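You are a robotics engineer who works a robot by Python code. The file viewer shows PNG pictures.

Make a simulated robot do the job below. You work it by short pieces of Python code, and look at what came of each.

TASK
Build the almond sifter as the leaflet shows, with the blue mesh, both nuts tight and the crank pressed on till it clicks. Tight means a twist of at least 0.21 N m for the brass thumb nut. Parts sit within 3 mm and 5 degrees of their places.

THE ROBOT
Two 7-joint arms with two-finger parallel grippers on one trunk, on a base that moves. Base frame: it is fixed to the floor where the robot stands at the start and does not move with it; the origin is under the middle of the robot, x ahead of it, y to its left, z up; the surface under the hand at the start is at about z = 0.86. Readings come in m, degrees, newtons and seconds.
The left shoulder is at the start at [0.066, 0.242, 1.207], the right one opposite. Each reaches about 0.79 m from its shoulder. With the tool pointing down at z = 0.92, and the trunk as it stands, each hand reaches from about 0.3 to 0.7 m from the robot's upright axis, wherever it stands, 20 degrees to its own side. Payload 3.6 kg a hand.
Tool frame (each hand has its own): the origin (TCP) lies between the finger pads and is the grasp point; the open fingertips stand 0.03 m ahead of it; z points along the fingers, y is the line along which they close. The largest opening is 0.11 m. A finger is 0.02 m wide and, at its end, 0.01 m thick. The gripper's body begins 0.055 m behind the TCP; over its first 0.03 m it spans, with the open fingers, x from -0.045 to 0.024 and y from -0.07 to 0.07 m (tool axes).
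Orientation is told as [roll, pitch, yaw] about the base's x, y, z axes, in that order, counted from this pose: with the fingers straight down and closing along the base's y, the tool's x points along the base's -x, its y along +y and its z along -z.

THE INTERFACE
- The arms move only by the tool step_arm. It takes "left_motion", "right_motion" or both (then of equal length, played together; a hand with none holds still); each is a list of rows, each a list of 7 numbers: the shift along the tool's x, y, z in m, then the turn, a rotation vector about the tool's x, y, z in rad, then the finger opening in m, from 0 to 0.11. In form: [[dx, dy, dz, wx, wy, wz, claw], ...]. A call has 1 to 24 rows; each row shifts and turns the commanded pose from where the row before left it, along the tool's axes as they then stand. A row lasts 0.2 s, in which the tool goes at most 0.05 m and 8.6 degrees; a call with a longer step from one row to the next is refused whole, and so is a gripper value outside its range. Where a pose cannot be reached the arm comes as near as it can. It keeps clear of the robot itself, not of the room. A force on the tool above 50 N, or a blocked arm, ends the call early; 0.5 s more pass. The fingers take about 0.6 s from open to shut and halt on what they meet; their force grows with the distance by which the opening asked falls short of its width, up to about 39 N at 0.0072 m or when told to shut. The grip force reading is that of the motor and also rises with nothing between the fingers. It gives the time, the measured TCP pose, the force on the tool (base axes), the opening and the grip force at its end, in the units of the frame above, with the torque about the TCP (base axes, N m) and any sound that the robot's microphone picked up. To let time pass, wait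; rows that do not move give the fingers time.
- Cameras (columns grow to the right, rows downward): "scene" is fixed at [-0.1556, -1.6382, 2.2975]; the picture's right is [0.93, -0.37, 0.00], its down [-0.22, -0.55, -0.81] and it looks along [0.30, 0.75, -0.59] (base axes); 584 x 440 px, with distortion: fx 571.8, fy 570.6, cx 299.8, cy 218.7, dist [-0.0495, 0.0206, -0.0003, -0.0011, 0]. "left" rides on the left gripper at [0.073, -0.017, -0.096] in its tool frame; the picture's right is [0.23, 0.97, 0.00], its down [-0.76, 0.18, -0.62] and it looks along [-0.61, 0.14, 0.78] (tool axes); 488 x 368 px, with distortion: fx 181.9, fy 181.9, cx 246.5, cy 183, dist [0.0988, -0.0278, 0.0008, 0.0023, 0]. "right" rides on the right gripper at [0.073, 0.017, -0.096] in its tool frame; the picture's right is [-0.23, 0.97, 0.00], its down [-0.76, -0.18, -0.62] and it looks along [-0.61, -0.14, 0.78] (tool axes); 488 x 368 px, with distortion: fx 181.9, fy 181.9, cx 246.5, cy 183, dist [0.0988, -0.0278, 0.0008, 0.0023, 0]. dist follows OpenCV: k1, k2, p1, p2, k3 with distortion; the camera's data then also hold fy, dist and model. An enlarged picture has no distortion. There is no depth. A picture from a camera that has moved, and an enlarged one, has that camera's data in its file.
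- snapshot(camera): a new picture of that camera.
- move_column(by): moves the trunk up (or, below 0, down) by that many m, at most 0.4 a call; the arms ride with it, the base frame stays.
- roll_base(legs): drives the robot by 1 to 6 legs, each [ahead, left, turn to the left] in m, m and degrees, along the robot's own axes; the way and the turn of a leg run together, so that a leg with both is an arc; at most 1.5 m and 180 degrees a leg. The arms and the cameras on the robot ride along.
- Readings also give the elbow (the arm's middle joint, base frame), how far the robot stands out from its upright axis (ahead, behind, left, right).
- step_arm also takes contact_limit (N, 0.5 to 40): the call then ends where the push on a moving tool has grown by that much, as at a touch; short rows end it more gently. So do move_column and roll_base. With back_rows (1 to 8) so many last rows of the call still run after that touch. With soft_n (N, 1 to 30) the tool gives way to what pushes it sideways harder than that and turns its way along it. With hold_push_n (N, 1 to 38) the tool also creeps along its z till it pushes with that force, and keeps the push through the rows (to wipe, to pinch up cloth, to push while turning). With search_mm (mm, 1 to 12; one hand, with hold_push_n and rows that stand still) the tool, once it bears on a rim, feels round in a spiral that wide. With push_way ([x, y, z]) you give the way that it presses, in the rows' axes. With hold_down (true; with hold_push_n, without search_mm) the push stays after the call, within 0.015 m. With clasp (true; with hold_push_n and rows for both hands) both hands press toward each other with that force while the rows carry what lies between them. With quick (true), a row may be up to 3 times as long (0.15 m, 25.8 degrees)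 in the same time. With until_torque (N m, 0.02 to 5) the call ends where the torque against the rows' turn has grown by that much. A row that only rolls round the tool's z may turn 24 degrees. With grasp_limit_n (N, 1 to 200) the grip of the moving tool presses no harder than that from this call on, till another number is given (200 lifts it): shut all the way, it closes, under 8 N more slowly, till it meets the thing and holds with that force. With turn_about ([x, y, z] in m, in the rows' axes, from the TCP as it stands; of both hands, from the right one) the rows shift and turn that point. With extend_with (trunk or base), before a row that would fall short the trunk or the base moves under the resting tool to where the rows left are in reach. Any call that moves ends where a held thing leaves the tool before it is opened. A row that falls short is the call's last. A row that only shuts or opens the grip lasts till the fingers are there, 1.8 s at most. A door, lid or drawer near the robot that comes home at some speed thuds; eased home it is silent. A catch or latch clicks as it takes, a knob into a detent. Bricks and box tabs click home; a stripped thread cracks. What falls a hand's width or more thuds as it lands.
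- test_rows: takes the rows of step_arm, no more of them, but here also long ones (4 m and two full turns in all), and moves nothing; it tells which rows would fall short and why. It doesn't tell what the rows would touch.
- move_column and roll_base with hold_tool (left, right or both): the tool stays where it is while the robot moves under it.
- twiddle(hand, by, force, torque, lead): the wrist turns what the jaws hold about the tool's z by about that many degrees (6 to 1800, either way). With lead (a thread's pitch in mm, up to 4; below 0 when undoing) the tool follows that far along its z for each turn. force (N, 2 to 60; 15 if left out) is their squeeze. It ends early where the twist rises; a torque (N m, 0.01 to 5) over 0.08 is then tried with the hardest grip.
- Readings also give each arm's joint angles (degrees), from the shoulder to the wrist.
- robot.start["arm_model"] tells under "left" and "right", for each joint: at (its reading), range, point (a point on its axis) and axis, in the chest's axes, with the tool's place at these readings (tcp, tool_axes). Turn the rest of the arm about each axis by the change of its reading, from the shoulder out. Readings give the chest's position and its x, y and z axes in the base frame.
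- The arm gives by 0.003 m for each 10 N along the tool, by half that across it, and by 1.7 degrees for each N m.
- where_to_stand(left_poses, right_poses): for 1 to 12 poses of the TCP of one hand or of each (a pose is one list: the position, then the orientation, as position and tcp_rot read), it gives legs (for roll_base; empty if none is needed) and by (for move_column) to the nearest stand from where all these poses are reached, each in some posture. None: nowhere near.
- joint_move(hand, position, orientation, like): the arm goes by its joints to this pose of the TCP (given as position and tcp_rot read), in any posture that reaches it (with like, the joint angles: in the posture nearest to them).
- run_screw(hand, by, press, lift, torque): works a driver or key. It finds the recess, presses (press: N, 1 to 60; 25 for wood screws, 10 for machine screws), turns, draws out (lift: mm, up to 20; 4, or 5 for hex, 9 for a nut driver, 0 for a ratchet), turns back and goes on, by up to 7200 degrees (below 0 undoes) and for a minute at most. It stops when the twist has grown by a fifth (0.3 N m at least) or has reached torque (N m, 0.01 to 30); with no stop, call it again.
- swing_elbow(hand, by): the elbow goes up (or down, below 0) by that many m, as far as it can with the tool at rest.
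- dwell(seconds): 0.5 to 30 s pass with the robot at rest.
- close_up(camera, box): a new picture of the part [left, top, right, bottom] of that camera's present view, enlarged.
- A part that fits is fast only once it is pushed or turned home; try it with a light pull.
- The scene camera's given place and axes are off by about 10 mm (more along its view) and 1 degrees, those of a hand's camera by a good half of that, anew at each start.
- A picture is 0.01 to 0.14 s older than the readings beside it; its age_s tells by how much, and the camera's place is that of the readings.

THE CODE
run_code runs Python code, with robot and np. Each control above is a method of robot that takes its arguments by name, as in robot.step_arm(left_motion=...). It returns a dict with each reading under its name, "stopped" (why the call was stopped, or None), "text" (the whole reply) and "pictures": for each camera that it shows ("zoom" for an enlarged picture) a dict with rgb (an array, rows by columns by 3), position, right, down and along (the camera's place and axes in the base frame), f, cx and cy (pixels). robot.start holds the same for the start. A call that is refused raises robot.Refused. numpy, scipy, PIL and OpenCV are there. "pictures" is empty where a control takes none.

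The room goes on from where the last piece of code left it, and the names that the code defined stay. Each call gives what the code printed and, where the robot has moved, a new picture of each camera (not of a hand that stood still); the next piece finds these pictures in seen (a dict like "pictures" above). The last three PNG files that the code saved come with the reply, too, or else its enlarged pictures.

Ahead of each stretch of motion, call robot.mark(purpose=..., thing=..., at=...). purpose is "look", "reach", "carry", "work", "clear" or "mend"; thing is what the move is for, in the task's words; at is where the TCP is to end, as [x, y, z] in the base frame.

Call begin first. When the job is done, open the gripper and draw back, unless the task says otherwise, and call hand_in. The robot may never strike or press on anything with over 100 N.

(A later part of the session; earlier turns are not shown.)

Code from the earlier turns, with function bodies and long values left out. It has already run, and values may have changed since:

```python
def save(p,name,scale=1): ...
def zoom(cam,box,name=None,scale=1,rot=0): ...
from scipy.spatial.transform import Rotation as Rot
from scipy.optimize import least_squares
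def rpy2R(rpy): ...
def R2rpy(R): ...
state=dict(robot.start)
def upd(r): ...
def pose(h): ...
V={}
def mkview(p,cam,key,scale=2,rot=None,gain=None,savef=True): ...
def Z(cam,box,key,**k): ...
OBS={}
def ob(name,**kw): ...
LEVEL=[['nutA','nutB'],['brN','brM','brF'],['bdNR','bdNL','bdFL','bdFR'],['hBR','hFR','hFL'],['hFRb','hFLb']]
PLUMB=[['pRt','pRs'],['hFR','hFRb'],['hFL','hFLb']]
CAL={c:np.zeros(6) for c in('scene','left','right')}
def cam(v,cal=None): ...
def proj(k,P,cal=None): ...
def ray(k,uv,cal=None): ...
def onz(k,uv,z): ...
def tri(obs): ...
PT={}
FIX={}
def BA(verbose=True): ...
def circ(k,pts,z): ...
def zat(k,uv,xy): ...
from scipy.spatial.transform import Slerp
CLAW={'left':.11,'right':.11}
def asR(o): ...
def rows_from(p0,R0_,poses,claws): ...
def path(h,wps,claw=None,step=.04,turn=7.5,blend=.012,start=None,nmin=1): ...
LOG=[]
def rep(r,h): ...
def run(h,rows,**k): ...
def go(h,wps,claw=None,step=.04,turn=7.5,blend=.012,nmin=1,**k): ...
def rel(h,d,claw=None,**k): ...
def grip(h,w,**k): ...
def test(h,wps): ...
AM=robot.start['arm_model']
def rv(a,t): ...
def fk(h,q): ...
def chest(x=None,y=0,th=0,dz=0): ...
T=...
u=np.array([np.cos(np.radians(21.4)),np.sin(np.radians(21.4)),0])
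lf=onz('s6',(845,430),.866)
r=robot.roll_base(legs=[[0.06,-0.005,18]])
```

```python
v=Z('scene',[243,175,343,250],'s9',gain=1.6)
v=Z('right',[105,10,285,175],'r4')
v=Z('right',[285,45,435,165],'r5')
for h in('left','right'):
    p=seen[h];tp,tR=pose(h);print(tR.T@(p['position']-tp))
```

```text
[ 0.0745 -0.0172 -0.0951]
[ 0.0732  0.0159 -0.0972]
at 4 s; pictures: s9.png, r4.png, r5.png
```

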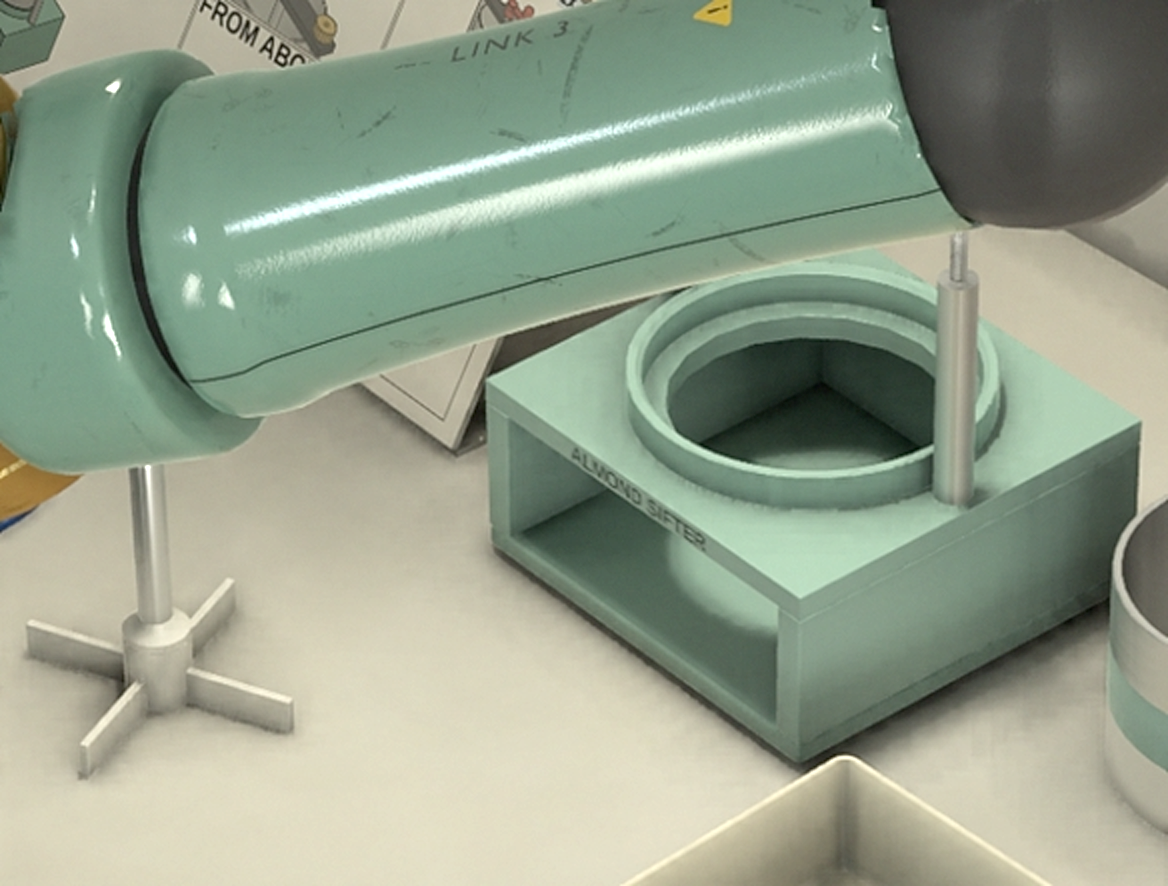

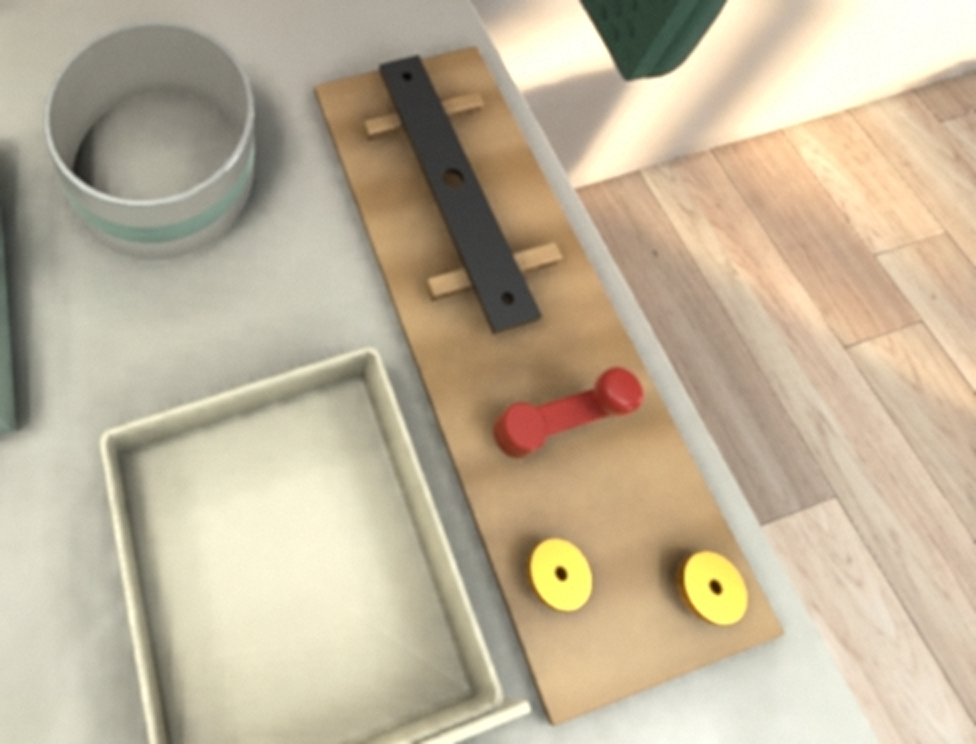

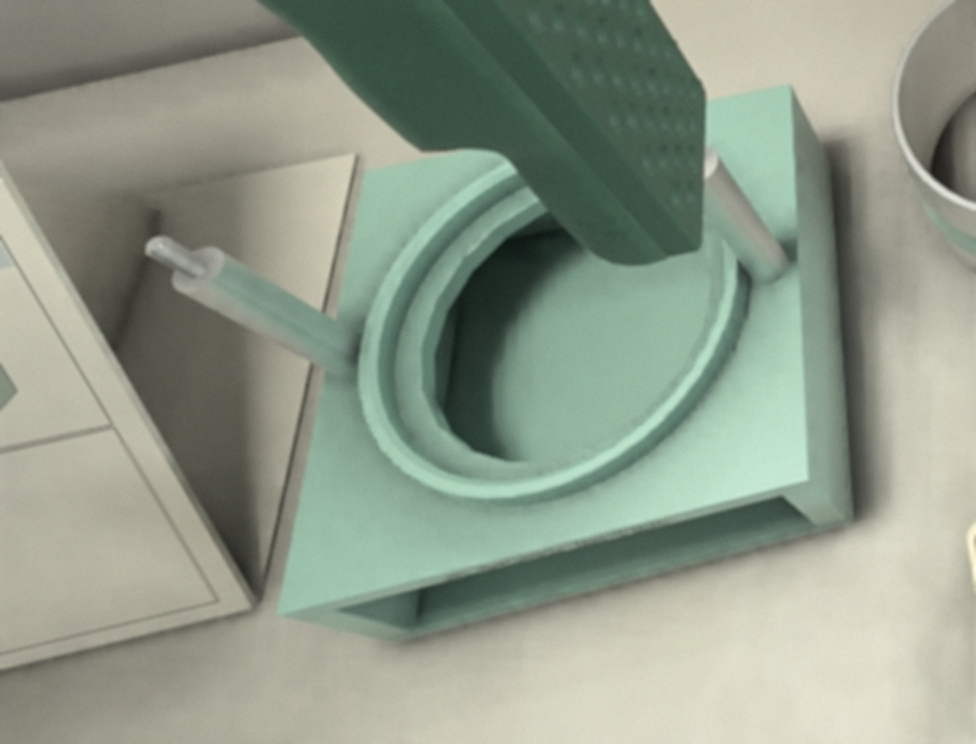

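```python
v=Z('left',[110,25,250,135],'l5',gain=1.3)
v=Z('left',[0,0,160,125],'l6',gain=1.3)
v=Z('left',[230,55,420,210],'l7',gain=1.2)
```

```text
at 4 s; pictures: l5.png, l6.png, l7.png
```

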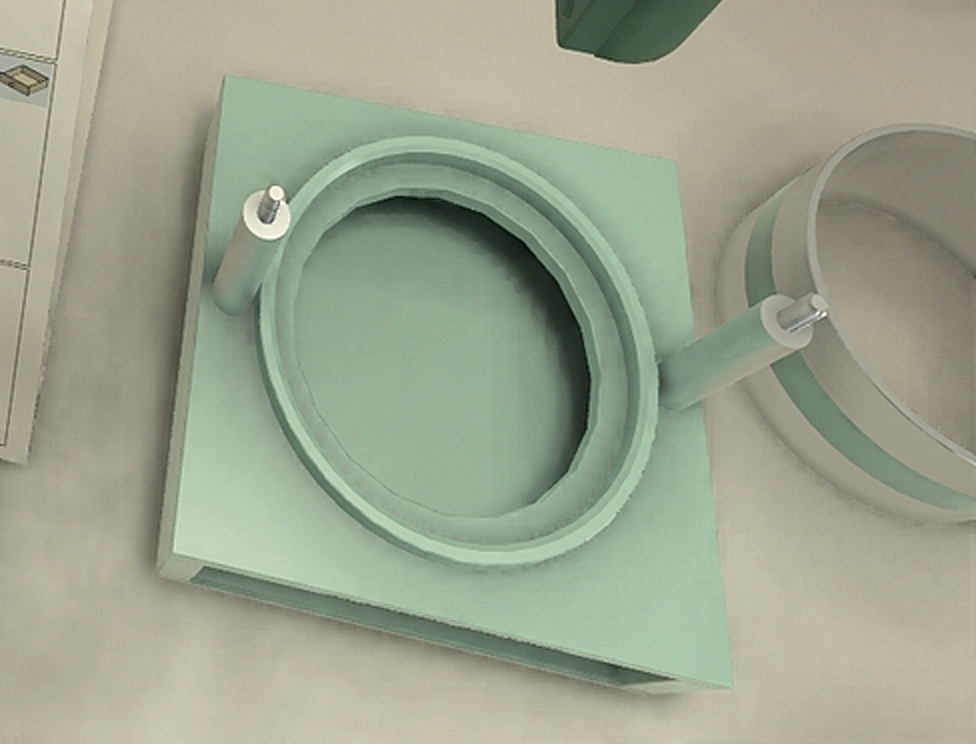

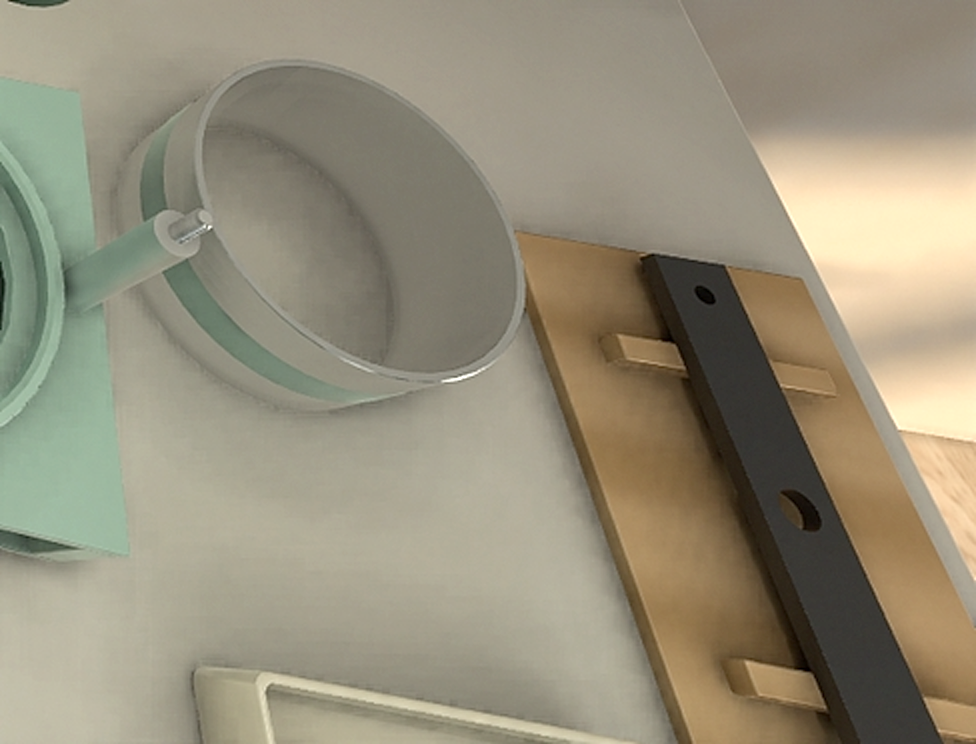

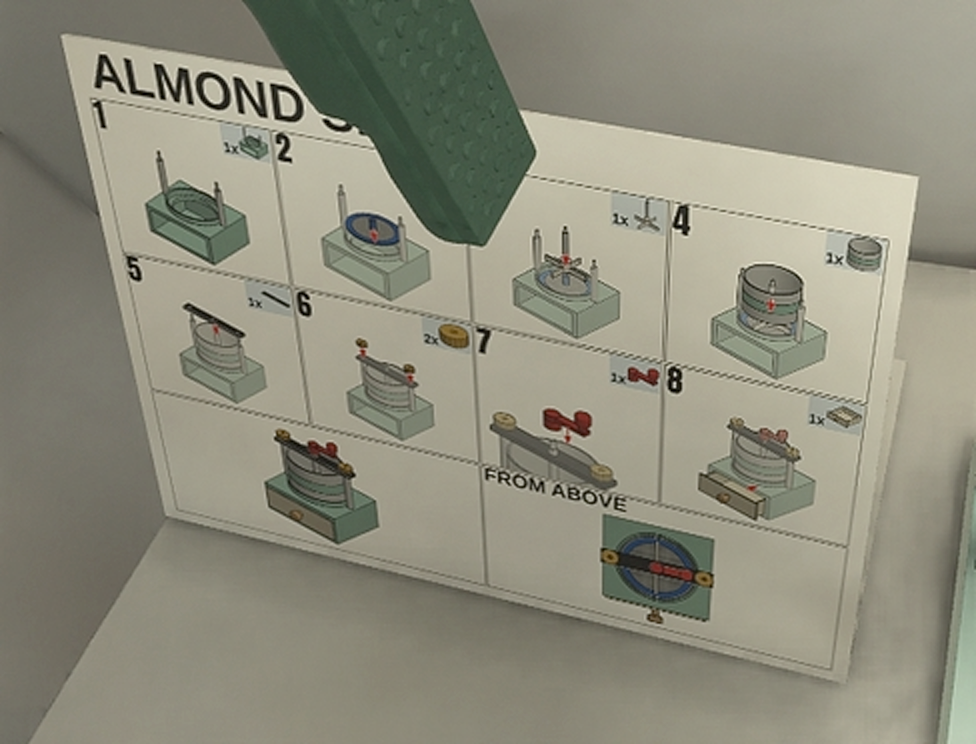

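```python
ob('nutA',r4=(561,573)); ob('nutB',r4=(715.5,587)); ob('brN',r4=(507.5,298)); ob('brM',r4=(453,178),l6=(800,510)); ob('brF',r4=(407,76),l6=(705,294.5))
ob('bdNR',r4=(784,632)); ob('bdNL',r4=(554,724)); ob('bdFL',r4=(315,88)); ob('bdFR',r4=(477,46),l6=(803,279)); ob('hub',r4=(523,427))
ob('hBR',s9=(1141,423),r5=(791,86),l5=(676,161),l6=(78,93)); ob('hFR',s9=(802,599),r5=(807,480),l5=(734,686),l6=(129,555))
ob('hFRb',s9=(800,763),r5=(852,520)); ob('hFL',s9=(486,379),r5=(279,612),l5=(174,553)); ob('hFLb',s9=(492,543),r5=(398,641),l5=(156,572))
ob('hBL',l2=(222,103),r5=(367,172),l5=(225,74))
ob('pLt',l2=(175,128),r5=(155,246),l5=(275,192)); ob('pLs',l2=(191,172),r5=(198,270),l5=(267,215))
ob('pRt',l5=(819,303),l6=(203,217)); ob('pRs',l5=(786,322),l6=(176,233),s9=(958,279))
ob('lf1',l7=(609.5,557)); ob('lf2',l7=(703.5,579)); ob('lf3',l7=(833,669),r5=(216,600),s9=(443,419)); ob('lf4',l7=(486,584))
ob('lfTR',l7=(919,177),s5=(774,538)); ob('lfTL',l7=(62,34),s5=(56,121))
LEVEL+= [['hBR','hBL'],['pRt','pLt'],['pRs','pLs']]; PLUMB.append(['pLt','pLs'])
BA()
for k in('l1','l5','r1','r4'):
    v=V[k]; print(k,v['tR'].T@(v['pos']-v['tp']),np.degrees(Rot.from_matrix(v['tR'].T@v['R']).as_rotvec()))
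```

```text
scene [ -2.3808   3.4642 -11.4706] [ 0.0893 -0.6783 -0.0247] sd [6.7114 5.0325 7.2639]
left [ 4.1501  0.5733 -0.6147] [0.9557 0.1853 0.6938] sd [1.6469 2.3363 2.7612]
right [ 0.2954 -5.3867  4.6198] [-0.1242 -0.2462 -0.4213] sd [1.982  2.5657 2.6925]
nutA [ 0.4853 -0.247   0.8853] [2.4 2.5 3.4] {'s1': 0.9, 'r1': 1.0, 'l1': 1.4, 'r3': 1.1, 's4': 0.2, 'r4': 1.1}
nutB [ 0.4867 -0.318   0.8853] [2.5 2.7 3.4] {'s1': 0.9, 'r1': 1.6, 'l1': 1.1, 's4': 0.4, 'r4': 0.8}
brN [ 0.6092 -0.2317  0.8904] [2.7 2.8 3.4] {'s1': 1.3, 'r1': 0.8, 'l1': 1.2, 'r4': 0.9}
brM [ 0.6782 -0.2046  0.8903] [2.8 3.  3.4] {'s1': 0.0, 'r1': 0.4, 'l1': 0.4, 'r4': 0.6, 'l6': 0.8}
brF [ 0.7471 -0.1779  0.8903] [3.  3.2 3.4] {'s1': 0.4, 'r1': 1.2, 'r4': 0.7, 'l6': 0.3}
bdNR [ 0.4733 -0.3523  0.8696] [2.6 2.8 3.4] {'s1': 2.3, 'r1': 2.7, 'l1': 1.0, 'r4': 1.4}
bdNL [ 0.4305 -0.2412  0.8695] [2.2 2.4 3.4] {'s1': 1.6, 'r1': 2.0, 'l1': 2.7, 'r4': 0.8}
bdFL [ 0.746  -0.1189  0.8696] [2.9 3.2 3.4] {'s1': 2.7, 'r1': 2.6, 'r4': 1.3}
bdFR [ 0.7891 -0.2298  0.8696] [3.2 3.4 3.4] {'s1': 0.8, 'r1': 2.5, 'r4': 0.9, 'l6': 0.2}
hub [ 0.5448 -0.2344  0.8929] [2.5 2.7 3.4] {'s1': 0.7, 'r1': 1.5, 'l1': 1.0, 'r4': 2.4}
pRt [0.5946 0.0655 1.0489] [2.3 2.3 3.3] {'s2': 3.8, 'r2': 0.2, 'l2': 3.5, 'l5': 1.0, 'l6': 1.8}
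pRs [0.5945 0.0655 1.029 ] [2.3 2.3 3.3] {'s2': 1.6, 'r2': 1.8, 'l2': 1.0, 'l5': 1.4, 'l6': 0.6, 's9': 1.7}
hBR [0.6735 0.0811 0.9383] [2.6 2.6 3.5] {'s2': 1.1, 'l2': 2.1, 's9': 1.4, 'r5': 0.3, 'l5': 0.4, 'l6': 1.4}
hFR [0.5234 0.0293 0.9382] [2.1 2.1 3.5] {'r2': 5.7, 'l2': 0.2, 's9': 1.6, 'r5': 2.9, 'l5': 0.8, 'l6': 1.9}
hFRb [0.5235 0.0293 0.8666] [2.1 2.1 3.6] {'s2': 1.8, 'r2': 2.8, 'l2': 3.7, 's9': 0.6, 'r5': 2.4}
hFL [0.468  0.1895 0.9384] [1.9 1.8 3.5] {'s3': 1.3, 'l2': 0.7, 's9': 1.6, 'r5': 4.2, 'l5': 3.2}
hFLb [0.4681 0.1895 0.8665] [1.9 1.8 3.6] {'l2': 2.3, 'r2': 3.9, 's9': 0.2, 'r5': 2.2, 'l5': 1.0}
lf1 [0.4534 0.383  0.9139] [2.1 2.  3.9] {'s3': 0.3, 'l3': 0.3, 'l7': 0.1}
lf2 [0.4704 0.3328 0.9134] [2.1 2.  3.8] {'s3': 0.4, 'l3': 0.4, 'l7': 0.1}
lf3 [0.4735 0.2563 0.8762] [2.  1.9 3.8] {'s3': 0.7, 'l3': 0.8, 'l7': 2.3, 'r5': 3.0, 's9': 1.0}
lf4 [0.4099 0.4467 0.8768] [2.1 2.1 4.1] {'s3': 1.7, 'l3': 1.1, 'l7': 0.4}
blade1 [0.3695 0.1882 0.8776] [1.6 1.6 3.8] {'s3': 1.6, 'l3': 1.1}
hBL [0.6187 0.2419 0.9383] [2.4 2.3 3.5] {'l2': 1.3, 'r5': 0.3, 'l5': 1.4}
pLt [0.5468 0.2057 1.049 ] [2.1 2.  3.3] {'l2': 0.6, 'r5': 2.2, 'l5': 2.3}
pLs [0.5468 0.2057 1.0291] [2.1 2.  3.3] {'l2': 0.9, 'r5': 3.0, 'l5': 3.7}
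lfTR [0.6158 0.2936 1.1298] [2.5 2.4 3.4] {'l7': 0.7, 's5': 0.5}
lfTL [0.4812 0.6905 1.1311] [3.2 7.3 5.3] {'l7': 2.3, 's5': 2.1}
l1 [ 0.0721 -0.0157 -0.0968] [ 27.4926 -34.3283 -98.882 ]
l5 [ 0.0745 -0.0172 -0.0951] [ 27.2822 -34.6515 -98.7861]
r1 [ 0.0733  0.0157 -0.0984] [ 32.538  -25.6904 -73.9537]
r4 [ 0.0732  0.0159 -0.0972] [ 32.6451 -25.8557 -73.7061]
at 4 s; pictures: none, as the robot has not moved
```

```python
for a,b in(('l1','l5'),('r1','r4')):
    print(np.degrees(Rot.from_matrix(V[b]['R']@V[a]['R'].T).as_rotvec()),V[a]['pos'],V[b]['pos'],V[a]['tp'],V[b]['tp'])
print(np.linalg.norm(V['l1']['pos']-V['r1']['pos']),np.linalg.norm(V['l5']['pos']-V['r4']['pos']),np.linalg.norm(V['l1']['tp']-V['r1']['tp']),np.linalg.norm(V['l5']['tp']-V['r4']['tp']))
print(LOG[0]['text'])
print([V[k]['pos'] for k in('l5','l6','l7')],seen['left']['position'])
r=robot.snapshot(camera='left'); print(r['text'],r.keys(),r['pictures']['left']['position'])
```

```text
[ 0.0586 -0.1329 18.038 ] [0.3914 0.086  1.3355] [0.4039 0.2067 1.4347] [0.4635 0.1019 1.2387] [0.4697 0.2458 1.3397]
[ 0.1787  0.0138 18.016 ] [ 0.3228 -0.2222  1.2881] [ 0.4364 -0.1059  1.3871] [ 0.3961 -0.2379  1.1897] [ 0.5105 -0.0981  1.2896]
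0.31928037835106626 0.3178691082820097 0.3498682609211644 0.3499169329998192
t: 1.8
left_position: [0.4636, 0.102, 1.3389]
left_tcp_rot: [0.0, 0.0, 0.0]
left_ft_force: [0.3, 0.0, 0.7]
left_ft_torque: [-0.01, 0.0, 0.02]
left_grip_width: 0.1103
left_finger_force: 0.1
left_joint angles: [130.8, 21.0, -104.8, 80.5, 163.6, -117.6, 96.2]
left_elbow: [0.2874, 0.326, 1.4844]
right_position: [0.3961, -0.2372, 1.2894]
right_tcp_rot: [-0.2, -0.3, 0.0]
right_ft_force: [0.3, -0.3, 0.1]
right_ft_torque: [0.04, 0.0, 0.04]
right_grip_width: 0.1099
right_finger_force: 0.1
right_joint angles: [124.9, 51.1, -96.9, 109.8, -109.1, 124.4, -163.9]
right_elbow: [0.2299, -0.4666, 1.4187]
trunk travel left (down, up): [-0.422, 0.341]
robot x, y, heading: [0.0012, -0.0008, 0.1]
stands out: [0.519, 0.279, 0.4, 0.534]
chest position: [0.023, -0.0001, 1.3088]
chest axes: [[0.9981, 0.0, -0.0616], [0.0, 1.0, 0.0001], [0.0616, -0.0001, 0.9981]]
[array([0.4039, 0.2067, 1.4347]), array([0.4039, 0.2067, 1.4347]), array([0.4039, 0.2067, 1.4347])] [0.4039 0.2067 1.4347]
taken dict_keys(['stopped', 'text', 'taken', 'pictures']) [0.4039 0.2067 1.4347]
at 4 s; pictures: none, as the robot has not moved
```

```python
v=Z('left',[60,115,200,265],'fl1',gain=3)
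v=Z('left',[295,145,435,295],'fl2',gain=3)
v=Z('scene',[250,65,330,135],'s10',gain=2)
for y1,y2 in((18,19),(0,-36),(-20,-36)):
    test('left',[((.286,.322,1.0),y1),((.286,.322,.9),y1),((.286,.322,1.03),y1),((.5,.12,1.05),y2),((.571,.136,1.05),y2),((.571,.136,.972),y2),((.571,.136,1.1),y2),((.332,.153,1.05),y2+24),((.332,.153,.955),y2+24),((.332,.153,1.07),y2+24),((.571,.136,1.08),y2)])
```

```text
every row is in reach
every row is in reach
every row is in reach
at 4 s; pictures: scene, fl1.png, fl2.png, s10.png
```

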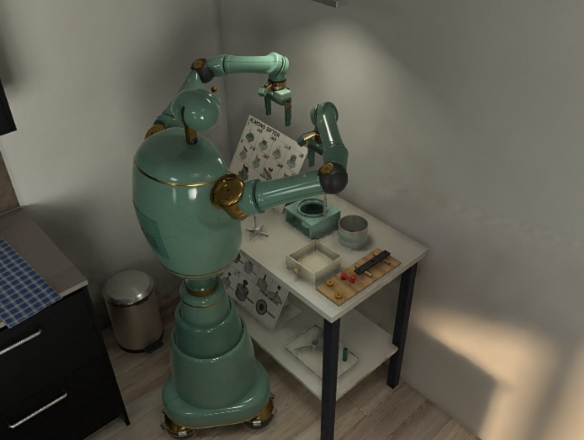

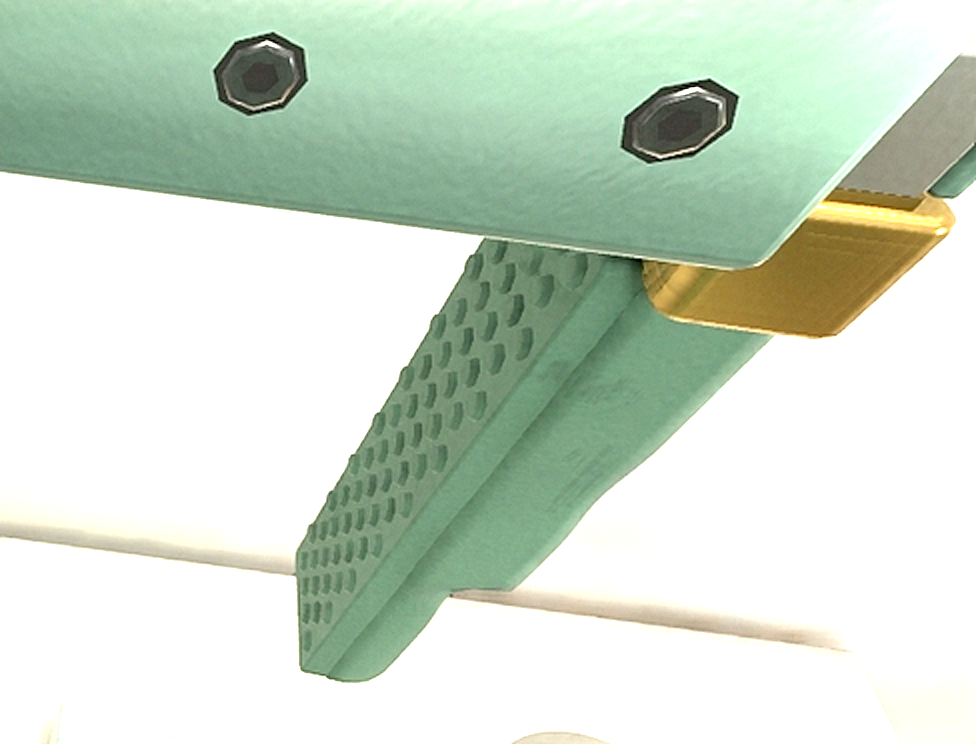

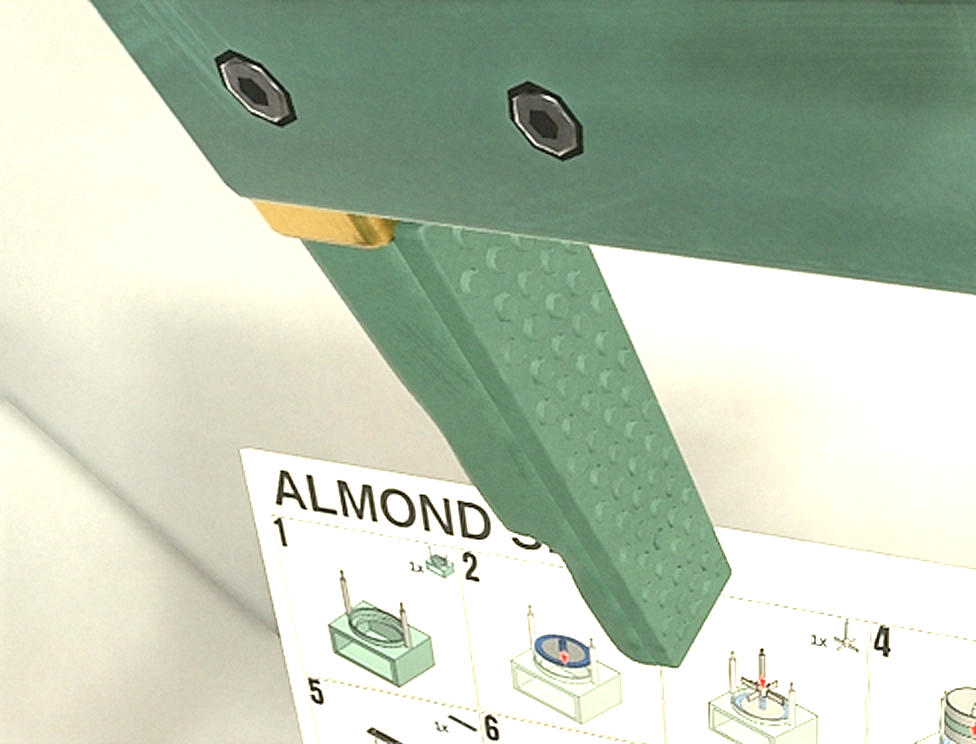

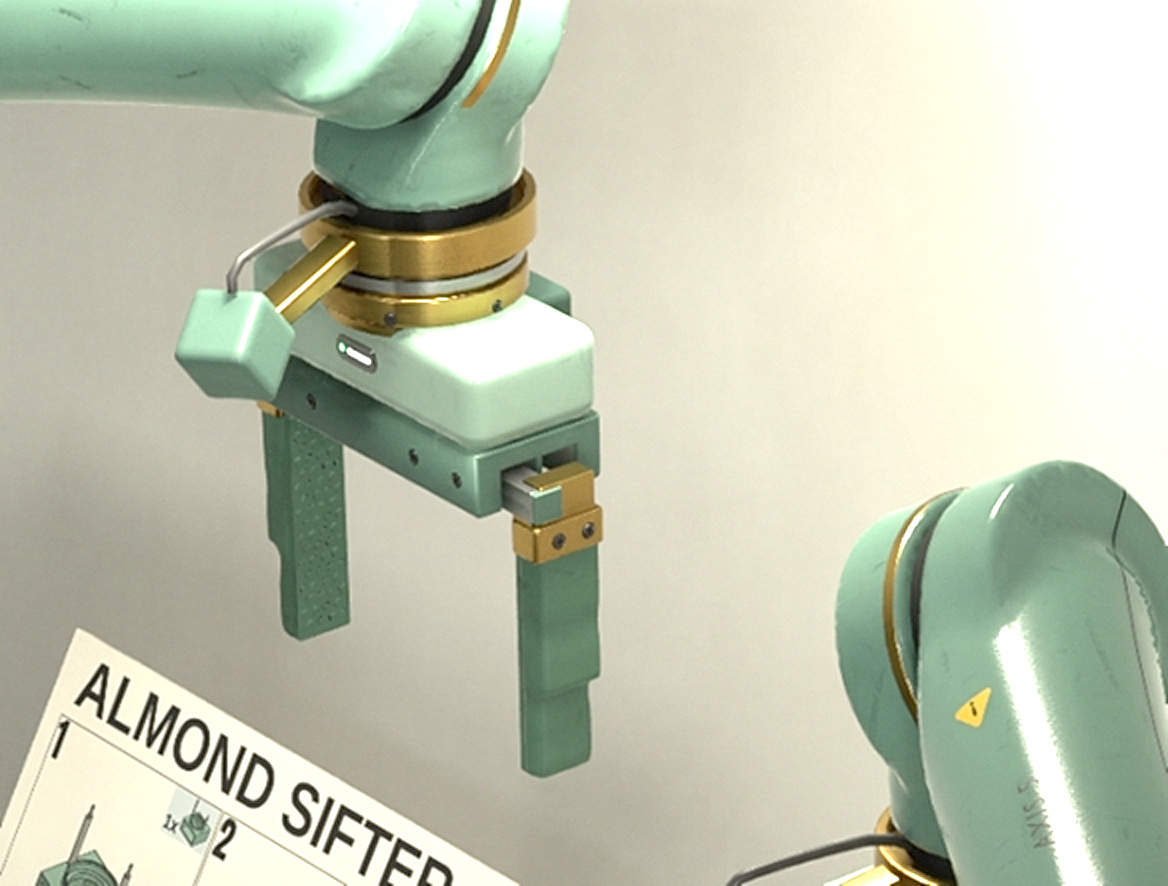

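```python
v=Z('right',[50,145,190,295],'fr1',gain=2.5)
v=Z('right',[295,115,435,265],'fr2',gain=2)
def ontool(k,uv,axis,val):
    v=V[k];o,d=ray(k,uv);o=v['tR'].T@(o-v['tp']);d=v['tR'].T@d;return o+d*(val-o[axis])/d[axis]
for k,uv,y in(('fl1',(302,670),-.0552),('fl1',(296,553),-.0552),('fl2',(679,667),.0552),('fl2',(732,573),.0552)): print(ontool(k,uv,1,y))
for k,uv in(('fl1',(680,121)),('fl1',(261,74)),('fl2',(545,121)),('fl2',(256,88))): print(ontool(k,uv,0,.02))
```

```text
[ 0.0194 -0.0552  0.0122]
[ 0.0023 -0.0552  0.0128]
[0.0095 0.0552 0.0306]
[-0.01    0.0552  0.0306]
[ 0.02   -0.0534 -0.0644]
[ 0.02   -0.03   -0.0645]
[ 0.02    0.0268 -0.0648]
[ 0.02    0.05   -0.0649]
at 4 s; pictures: fr1.png, fr2.png
```

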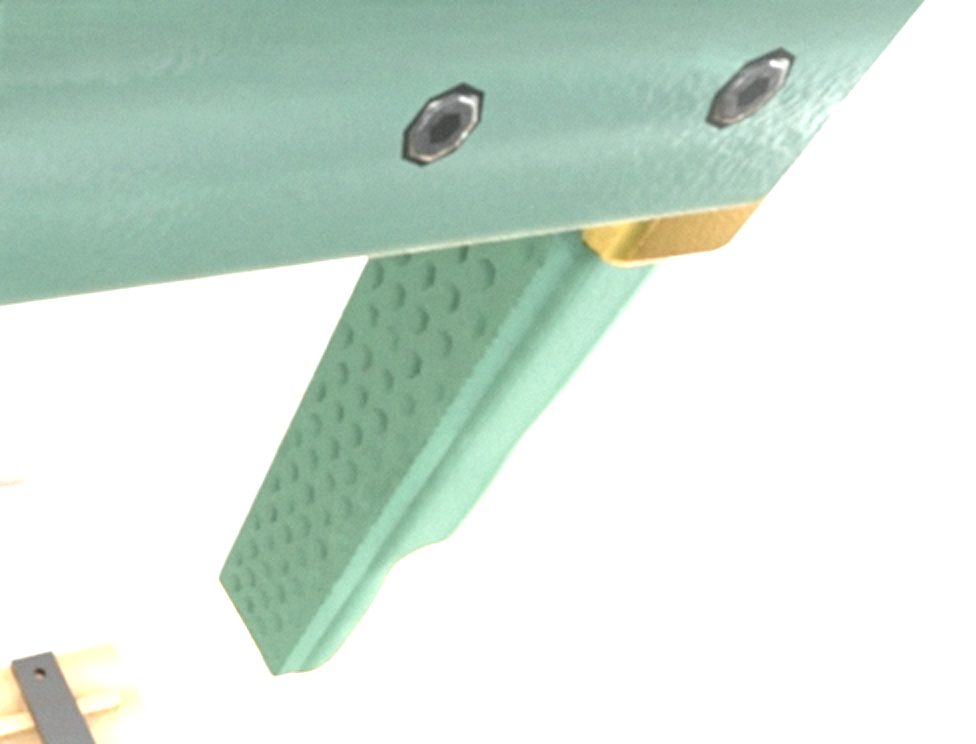

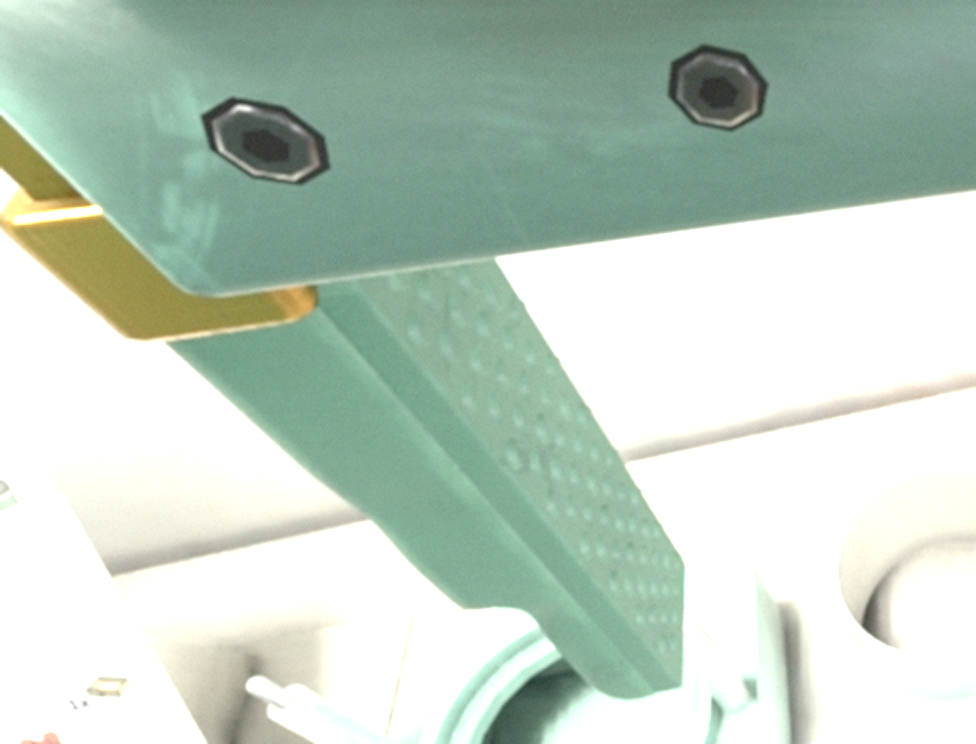

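```python
from scipy.sparse import lil_matrix
def rv2(w):
    t=np.sqrt(w@w); return np.eye(3) if t<1e-12 else rv(w/t,t)
def lg(R): return .5*np.array([R[2,1]-R[1,2],R[0,2]-R[2,0],R[1,0]-R[0,1]])
MY=np.diag([1.,-1,1]);MX=np.diag([-1.,1,1])
def stopkey(v): return (v['cam'],)+tuple(np.round(v['pos'],5))
NOM={};STOP={};DST={}
def nominal():
    st={stopkey(v):v for v in V.values() if v['cam']!='scene'}
    ps=[];Rs=[]
    for k,v in st.items():
        p=v['tR'].T@(v['pos']-v['tp']);R=v['tR'].T@v['R']
        if k[0]=='right': p=MY@p;R=MY@R@MX
        ps.append(p);Rs.append(R)
    p=np.mean(ps+[[.073,-.017,-.096]]*8,0);R=Rot.from_matrix(np.array(Rs)).mean().as_matrix()
    NOM['left']=(p,R);NOM['right']=(MY@p,MY@R@MX);STOP.clear()
def stop(v):
    k=stopkey(v)
    if k not in STOP:
        p,R=NOM[v['cam']]; R2=v['R']@R.T; Rm=v['tR']@rv2(.5*lg(v['tR'].T@R2)); p2=v['pos']-Rm@p
        STOP[k]=(.7*v['tp']+.3*p2,Rm)
    return STOP[k]
def tool(k,dst=None):
    v=V[k] if isinstance(k,str) else k; p,R=stop(v); d=(DST if dst is None else dst).get(stopkey(v),np.zeros(6))
    return p+d[:3],rv2(d[3:])@R
def cam(v,cal=None,dst=None):
    if isinstance(v,str): v=V[v]
    c=(cal or CAL)[v['cam']]
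    if v['cam']=='scene': o,R=v['pos'],v['R']
    else:
        tp,tR=tool(v,dst);p,R=NOM[v['cam']];o=tp+tR@p;R=tR@R
    return o+R@c[:3],R@rv2(c[3:])
def ontool(k,uv,axis,val):
    tp,tR=tool(k);o,d=ray(k,uv);o=tR.T@(o-tp);d=tR.T@d;return o+d*(val-o[axis])/d[axis]
TOBS=[] # view, stop view, kind, sx, sy, width, uv
for k,s,w,L in(('fl1','fl1',.1103,[('t',1,-1,(302,670)),('t',-1,-1,(296,553)),('o',1,-1,(680,121)),('i',1,-1,(261,74))]),
 ('fl2','fl2',.1103,[('t',1,1,(679,667)),('t',-1,1,(732,573)),('i',1,1,(545,121)),('o',1,1,(256,88))]),
 ('fr1','fr1',.1099,[('t',1,-1,(274,675)),('t',-1,-1,(219,578)),('i',1,-1,(443,125)),('o',1,-1,(751,88))]),
 ('fr2','fr2',.1099,[('t',1,1,(682,686)),('t',-1,1,(685,564)),('i',1,1,(717.5,87.5)),('o',1,1,(265.5,140.5))]),
 ('s10','fl1',.1103,[('t',1,1,(302,640)),('t',-1,1,(349,622)),('i',1,1,(311,401)),('i',1,-1,(413,457)),('o',1,-1,(457,480))]),
 ('s5','l1',.1103,[('t',1,1,(462,601)),('t',-1,1,(517,590)),('i',1,1,(444,387)),('i',1,-1,(501,462)),('o',1,-1,(525,494))])):
    for kind,sx,sy,uv in L: TOBS.append((k,s,kind,sx,sy,w,np.array(uv,float)))
G0=np.array([.01,0,.03,.021,.028,.051,-.065]);GS=np.array([.001,.0007,.0007,.003,.005,.005,.005]);G=G0.copy()
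def gpt(g,kind,sx,sy,w): return np.array([sx*g[0],sy*(w/2+g[1]),g[2]]) if kind=='t' else np.array([g[3],sy*(g[4] if kind=='i' else g[5]),g[6]])
def BA(show=None):
    global G
    nominal()
    names=[n for n in OBS if len(OBS[n])>=2]; cams=list(CAL)
    views=sorted({k for n in names for k in OBS[n]}|{t[0] for t in TOBS}|{t[1] for t in TOBS})
    sk={k:(stopkey(V[k]) if V[k]['cam']!='scene' else 'scene') for k in views}; repv={s:k for k,s in sk.items()}
    stops=[s for s in repv if s!='scene']; a=25+6*len(stops)
    x0=np.concatenate([CAL[c] for c in cams]+[G]+[DST.get(s,np.zeros(6)) for s in stops]+[PT[n] if n in PT else tri(OBS[n]) for n in names])
    ix={n:i for i,n in enumerate(names)}
    VO={k:([ix[n] for n in names if k in OBS[n]],np.array([OBS[n][k] for n in names if k in OBS[n]])) for k in views}
    def unpack(x): return {c:x[6*i:6*i+6] for i,c in enumerate(cams)},x[18:25],{s:x[25+6*i:31+6*i] for i,s in enumerate(stops)},x[a:].reshape(-1,3)
    def pr(v,C,P):
        q=(P-C[0])@C[1]; return np.stack([v['cx']+v['f']*q[...,0]/q[...,2],v['cy']+v['fy']*q[...,1]/q[...,2]],-1)
    def res(x):
        cal,g,dst,P=unpack(x); r=[(g-G0)/GS]
        C={s:cam(k,cal,dst) for s,k in repv.items()};TT={s:tool(repv[s],dst) for s in {sk[t[1]] for t in TOBS}}
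        for c in cams: r.append(cal[c]/(np.array([.01,.01,.02]+[np.radians(1)]*3) if c=='scene' else np.array([.004]*3+[np.radians(.5)]*3)))
        for s in stops: r.append(dst[s]/np.array([.0004]*3+[np.radians(.1)]*3))
        for k,(i,uv) in VO.items():
            if i: r.append(((pr(V[k],C[sk[k]],P[i])-uv)/1.5).ravel())
        for k,s,kind,sx,sy,w,uv in TOBS:
            tp,tR=TT[sk[s]]; r.append((pr(V[k],C[sk[k]],tp+tR@gpt(g,kind,sx,sy,w))-uv)/2)
        for gr in LEVEL:
            gr=[ix[n] for n in gr if n in ix]
            if len(gr)>1: r.append((P[gr[1:],2]-P[gr[0],2])/.0002)
        for m,n in PLUMB:
            if m in ix and n in ix: r.append((P[ix[m],:2]-P[ix[n],:2])/.0002)
        for n,(val,sd) in FIX.items(): r.append((P[ix[n]]-val)/sd)
        return np.concatenate(r)
    s=least_squares(res,x0,x_scale=.001,loss='soft_l1',f_scale=2,max_nfev=15)
    cal,G,dst,P=unpack(s.x); CAL.update(cal);DST.update(dst); PT.update({n:P[i] for n,i in ix.items()})
    sd=np.sqrt(np.diag(np.linalg.inv(s.jac.T@s.jac)))
    for i,c in enumerate(cams): print(c,(cal[c][:3]*1000).round(1),np.degrees(cal[c][3:]).round(2),'sd',(sd[6*i:6*i+3]*1000).round(1),np.degrees(sd[6*i+3:6*i+6]).round(2))
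    print('G',G,'cost',s.cost,len(s.fun)-len(s.x))
    print('tool res',[round(float(np.linalg.norm(proj(k,tool(st)[0]+tool(st)[1]@gpt(G,kind,sx,sy,w))-uv)),1) for k,st,kind,sx,sy,w,uv in TOBS])
    for st in stops[-6:]: print(repv[st],(dst[st][:3]*1000).round(1),np.degrees(dst[st][3:]).round(2))
    for n,i in ix.items():
        if show is None or n in show: print(n,P[i],(sd[a+3*i:a+3+3*i]*1000).round(1),{k:round(float(np.linalg.norm(proj(k,P[i])-uv)),1) for k,uv in OBS[n].items()})
BA()
```

```text
scene [ -2.7   2.5 -11. ] [ 0.07 -0.68 -0.  ] sd [3.5 3.6 5.7] [0.09 0.09 0.07]
left [ 1.3 -0.   0.5] [0.86 0.21 0.62] sd [0.2 1.1 1.5] [0.1  0.09 0.07]
right [-2.8 -2.9  4.3] [ 0.07 -0.15 -0.45] sd [0.2 1.1 1.5] [0.11 0.1  0.06]
G [ 0.0095  0.0016  0.0271  0.023   0.0259  0.0471 -0.0679] cost 110.57232191795862 211
tool res [3.1, 1.2, 1.0, 1.1, 2.8, 2.8, 1.2, 1.5, 4.1, 4.5, 1.3, 0.7, 2.4, 2.0, 4.9, 9.9, 3.8, 2.9, 1.8, 2.7, 2.4, 3.2, 1.7, 3.7, 2.2, 2.2]
l7 [-0.1 -1.  -0.1] [-0.    0.04 -0.01]
r5 [ 0.4 -1.1  0.3] [-0.07 -0.08 -0.02]
l3 [ 0.1 -1.4 -0.2] [-0.07 -0.04 -0.05]
r3 [ 0.1 -1.4  1. ] [-0.01 -0.04 -0.04]
nutA [ 0.4851 -0.2457  0.8848] [0.8 1.  2.3] {'s1': 0.6, 'r1': 0.7, 'l1': 0.8, 'r3': 1.1, 's4': 0.5, 'r4': 0.1}
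nutB [ 0.4864 -0.3169  0.8848] [0.8 1.2 2.3] {'s1': 0.4, 'r1': 0.2, 'l1': 0.3, 's4': 0.2, 'r4': 0.0}
brN [ 0.6089 -0.2306  0.8903] [1.  1.1 2.3] {'s1': 1.1, 'r1': 0.9, 'l1': 0.3, 'r4': 0.6}
brM [ 0.6779 -0.2038  0.8903] [1.1 1.  2.3] {'s1': 0.3, 'r1': 1.1, 'l1': 1.4, 'r4': 0.3, 'l6': 0.7}
brF [ 0.7469 -0.1772  0.8903] [1.3 1.  2.3] {'s1': 0.4, 'r1': 0.3, 'r4': 0.1, 'l6': 0.5}
bdNR [ 0.473  -0.351   0.8694] [0.9 1.3 2.3] {'s1': 1.6, 'r1': 2.6, 'l1': 0.7, 'r4': 0.9}
bdNL [ 0.4302 -0.2399  0.8693] [0.8 1.1 2.3] {'s1': 2.3, 'r1': 0.5, 'l1': 2.5, 'r4': 0.6}
bdFL [ 0.7458 -0.1182  0.8695] [1.4 1.1 2.3] {'s1': 2.3, 'r1': 1.2, 'r4': 1.8}
bdFR [ 0.789  -0.2292  0.8695] [1.4 1.2 2.3] {'s1': 0.7, 'r1': 1.6, 'r4': 0.5, 'l6': 1.1}
hub [ 0.5445 -0.2333  0.8926] [0.9 1.1 2.3] {'s1': 1.2, 'r1': 0.8, 'l1': 1.1, 'r4': 2.5}
pRt [0.5947 0.0667 1.0482] [0.7 0.6 2. ] {'s2': 3.1, 'r2': 0.6, 'l2': 1.3, 'l5': 0.9, 'l6': 1.4}
pRs [0.5946 0.0667 1.0284] [0.7 0.7 2.1] {'s2': 1.2, 'r2': 1.6, 'l2': 2.0, 'l5': 0.6, 'l6': 0.2, 's9': 1.1}
hBR [0.6733 0.082  0.9379] [1.  0.7 2.2] {'s2': 0.8, 'l2': 0.9, 's9': 1.1, 'r5': 1.5, 'l5': 1.0, 'l6': 1.1}
hFR [0.5231 0.0302 0.9378] [0.7 0.7 2.2] {'r2': 3.9, 'l2': 0.9, 's9': 1.7, 'r5': 2.9, 'l5': 1.0, 'l6': 1.1}
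hFRb [0.5232 0.0302 0.8664] [0.8 0.7 2.3] {'s2': 1.9, 'r2': 1.3, 'l2': 3.0, 's9': 0.7, 'r5': 1.7}
hFL [0.4679 0.1903 0.938 ] [0.7 0.8 2.2] {'s3': 2.0, 'l2': 1.5, 's9': 2.4, 'r5': 2.0, 'l5': 1.7}
hFLb [0.4681 0.1902 0.8663] [0.7 0.8 2.3] {'l2': 2.1, 'r2': 6.7, 's9': 0.6, 'r5': 4.1, 'l5': 1.9}
lf1 [0.4531 0.3834 0.914 ] [0.9 1.5 2.6] {'s3': 0.6, 'l3': 0.9, 'l7': 1.2}
lf2 [0.4701 0.3333 0.9134] [0.9 1.3 2.5] {'s3': 0.6, 'l3': 0.8, 'l7': 1.2}
lf3 [0.4733 0.2567 0.8761] [0.8 1.1 2.4] {'s3': 0.1, 'l3': 1.1, 'l7': 1.5, 'r5': 1.0, 's9': 1.0}
lf4 [0.4097 0.447  0.8769] [1.  1.8 2.7] {'s3': 1.0, 'l3': 1.1, 'l7': 1.4}
blade1 [0.3693 0.1888 0.8777] [0.8 1.  2.5] {'s3': 2.0, 'l3': 1.1}
hBL [0.6182 0.2426 0.9378] [1.  0.9 2.2] {'l2': 1.0, 'r5': 1.7, 'l5': 0.6}
pLt [0.5463 0.2067 1.0482] [0.7 0.8 2. ] {'l2': 1.1, 'r5': 1.1, 'l5': 1.5}
pLs [0.5463 0.2067 1.0284] [0.7 0.8 2.1] {'l2': 0.8, 'r5': 0.8, 'l5': 0.9}
lfTR [0.6157 0.2948 1.1296] [1.  1.2 2.1] {'l7': 1.4, 's5': 0.6}
lfTL [0.4811 0.6905 1.1311] [2.  7.7 4.7] {'l7': 2.6, 's5': 2.6}
at 4 s; pictures: none, as the robot has not moved
```

```python
import scipy.optimize as so, time
class S_: pass
def least_squares(res,x0,**k):
    x=x0.copy()
    for it in range(6):
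        r=res(x); J=np.empty((len(r),len(x)))
        for j in range(len(x)):
            y=x.copy();y[j]+=1e-7;J[:,j]=(res(y)-r)/1e-7
        d=np.zeros(len(x))
        for _ in range(6):
            w=(1+((r+J@d)/2)**2)**-.25 if _ else np.ones(len(r)); d=-np.linalg.lstsq(J*w[:,None],r*w,rcond=None)[0]
        x+=d
        if abs(d).max()<5e-5: break
    s=S_();s.x=x;s.fun=res(x);s.jac=J*w[:,None];s.cost=(s.fun**2).sum();return s
GS[1]=.0015;GS[2]=.0012
t=time.time();BA(show=['pLs','pRs','hFRb','bdNL','nutA','blade1']);print(time.time()-t)
zt=.863
c=circ('s3',[(370,375),(530,464),(360,573),(232,545),(205,444),(480,396),(490,538),(270,395)],zt+.003);print(c)
print('mesh l',circ('l3',[(245,567),(373,700),(330,594),(100,627),(10,728)],zt+.003))
print('pin top',zat('s3',(355,418),c[0]))
b=[onz('s9',uv,PT['blade1'][2]) for uv in[(231,580),(83,744),(28,623),(293,700)]];print(b,np.mean(b,0)); print(zat('s9',(293,733),b[3][:2]))
```

```text
scene [-1.  -5.4 -2.7] [-0.15 -0.75 -0.03] sd [3.2 3.2 4.2] [0.08 0.09 0.06]
left [1.4 1.4 4.5] [0.74 0.08 0.54] sd [0.2 0.7 1.1] [0.1  0.08 0.06]
right [-2.4 -1.1  7.8] [ 0.17 -0.4  -0.47] sd [0.2 0.7 1.1] [0.1  0.08 0.06]
G [ 0.0093  0.0008  0.0293  0.023   0.0252  0.0459 -0.0646] cost 120.95229414835777 211
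tool res [0.8, 1.8, 0.2, 0.2, 1.4, 1.4, 0.8, 0.9, 2.1, 2.0, 1.5, 1.5, 1.0, 0.5, 0.7, 1.7, 1.0, 0.7, 0.7, 1.2, 0.3, 1.5, 0.6, 1.1, 0.4, 0.5]
l7 [-0.3 -0.  -0.1] [ 0.07  0.02 -0.02]
r5 [ 0.1 -0.2 -0.2] [-0.03 -0.02 -0.03]
l3 [0.  0.2 0.1] [-0.03 -0.04 -0.05]
r3 [ 0.1 -0.   0.1] [0.11 0.02 0.  ]
nutA [ 0.4858 -0.2421  0.8824] [0.7 0.7 1.7] {'s1': 0.9, 'r1': 0.7, 'l1': 0.6, 'r3': 0.3, 's4': 0.3, 'r4': 0.7}
bdNL [ 0.4311 -0.2364  0.8666] [0.7 0.7 1.7] {'s1': 1.9, 'r1': 1.3, 'l1': 2.3, 'r4': 1.1}
pRs [0.5945 0.0695 1.0253] [0.7 0.4 1.4] {'s2': 0.9, 'r2': 1.6, 'l2': 2.0, 'l5': 0.5, 'l6': 0.2, 's9': 0.9}
hFRb [0.5233 0.033  0.8634] [0.7 0.4 1.7] {'s2': 1.6, 'r2': 2.3, 'l2': 3.3, 's9': 0.6, 'r5': 1.5}
blade1 [0.3693 0.1911 0.8745] [0.7 0.8 1.9] {'s3': 1.9, 'l3': 1.2}
pLs [0.5462 0.2089 1.0254] [0.6 0.5 1.4] {'l2': 0.9, 'r5': 1.0, 'l5': 0.9}
0.30956268310546875
(array([0.2839, 0.3197]), np.float64(0.0601), np.float64(0.00091))
mesh l (array([0.2854, 0.3212]), np.float64(0.0593), np.float64(0.00037))
pin top [0.283  0.3199 0.8898]
[array([0.3689, 0.1914, 0.8745]), array([0.2924, 0.1208, 0.8745]), array([0.2944, 0.1937, 0.8745]), array([0.3675, 0.1176, 0.8745])] [0.3308 0.1559 0.8745]
[0.3669 0.1177 0.8599]
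at 4 s; pictures: none, as the robot has not moved
```

```python
robot.mark(purpose='reach',thing='blue mesh',at=[.2845,.3225,.897])
r=go('left',[((.2845,.3225,1.02),0),((.2845,.3225,.96),0)],claw=.04,blend=.03)
v=Z('left',[150,40,370,205],'l8',gain=1.3)
v=Z('left',[0,0,200,170],'l9',gain=1.3)
```

```text
t 6.7 left [0.2855, 0.323, 0.9599] [0.0, 0.0, 0.2] F [-0.1, -0.3, -0.2] T [-0.04, -0.02, 0.01] w 0.0396 0.0 q [84.9, 56.0, -115.0, 128.6, 88.1, -81.5, 83.9] stopped: None
   > left joints allow a turn about the tool's z of: [250.0, -80.0]
at 7 s; pictures: scene, left, l8.png, l9.png
```

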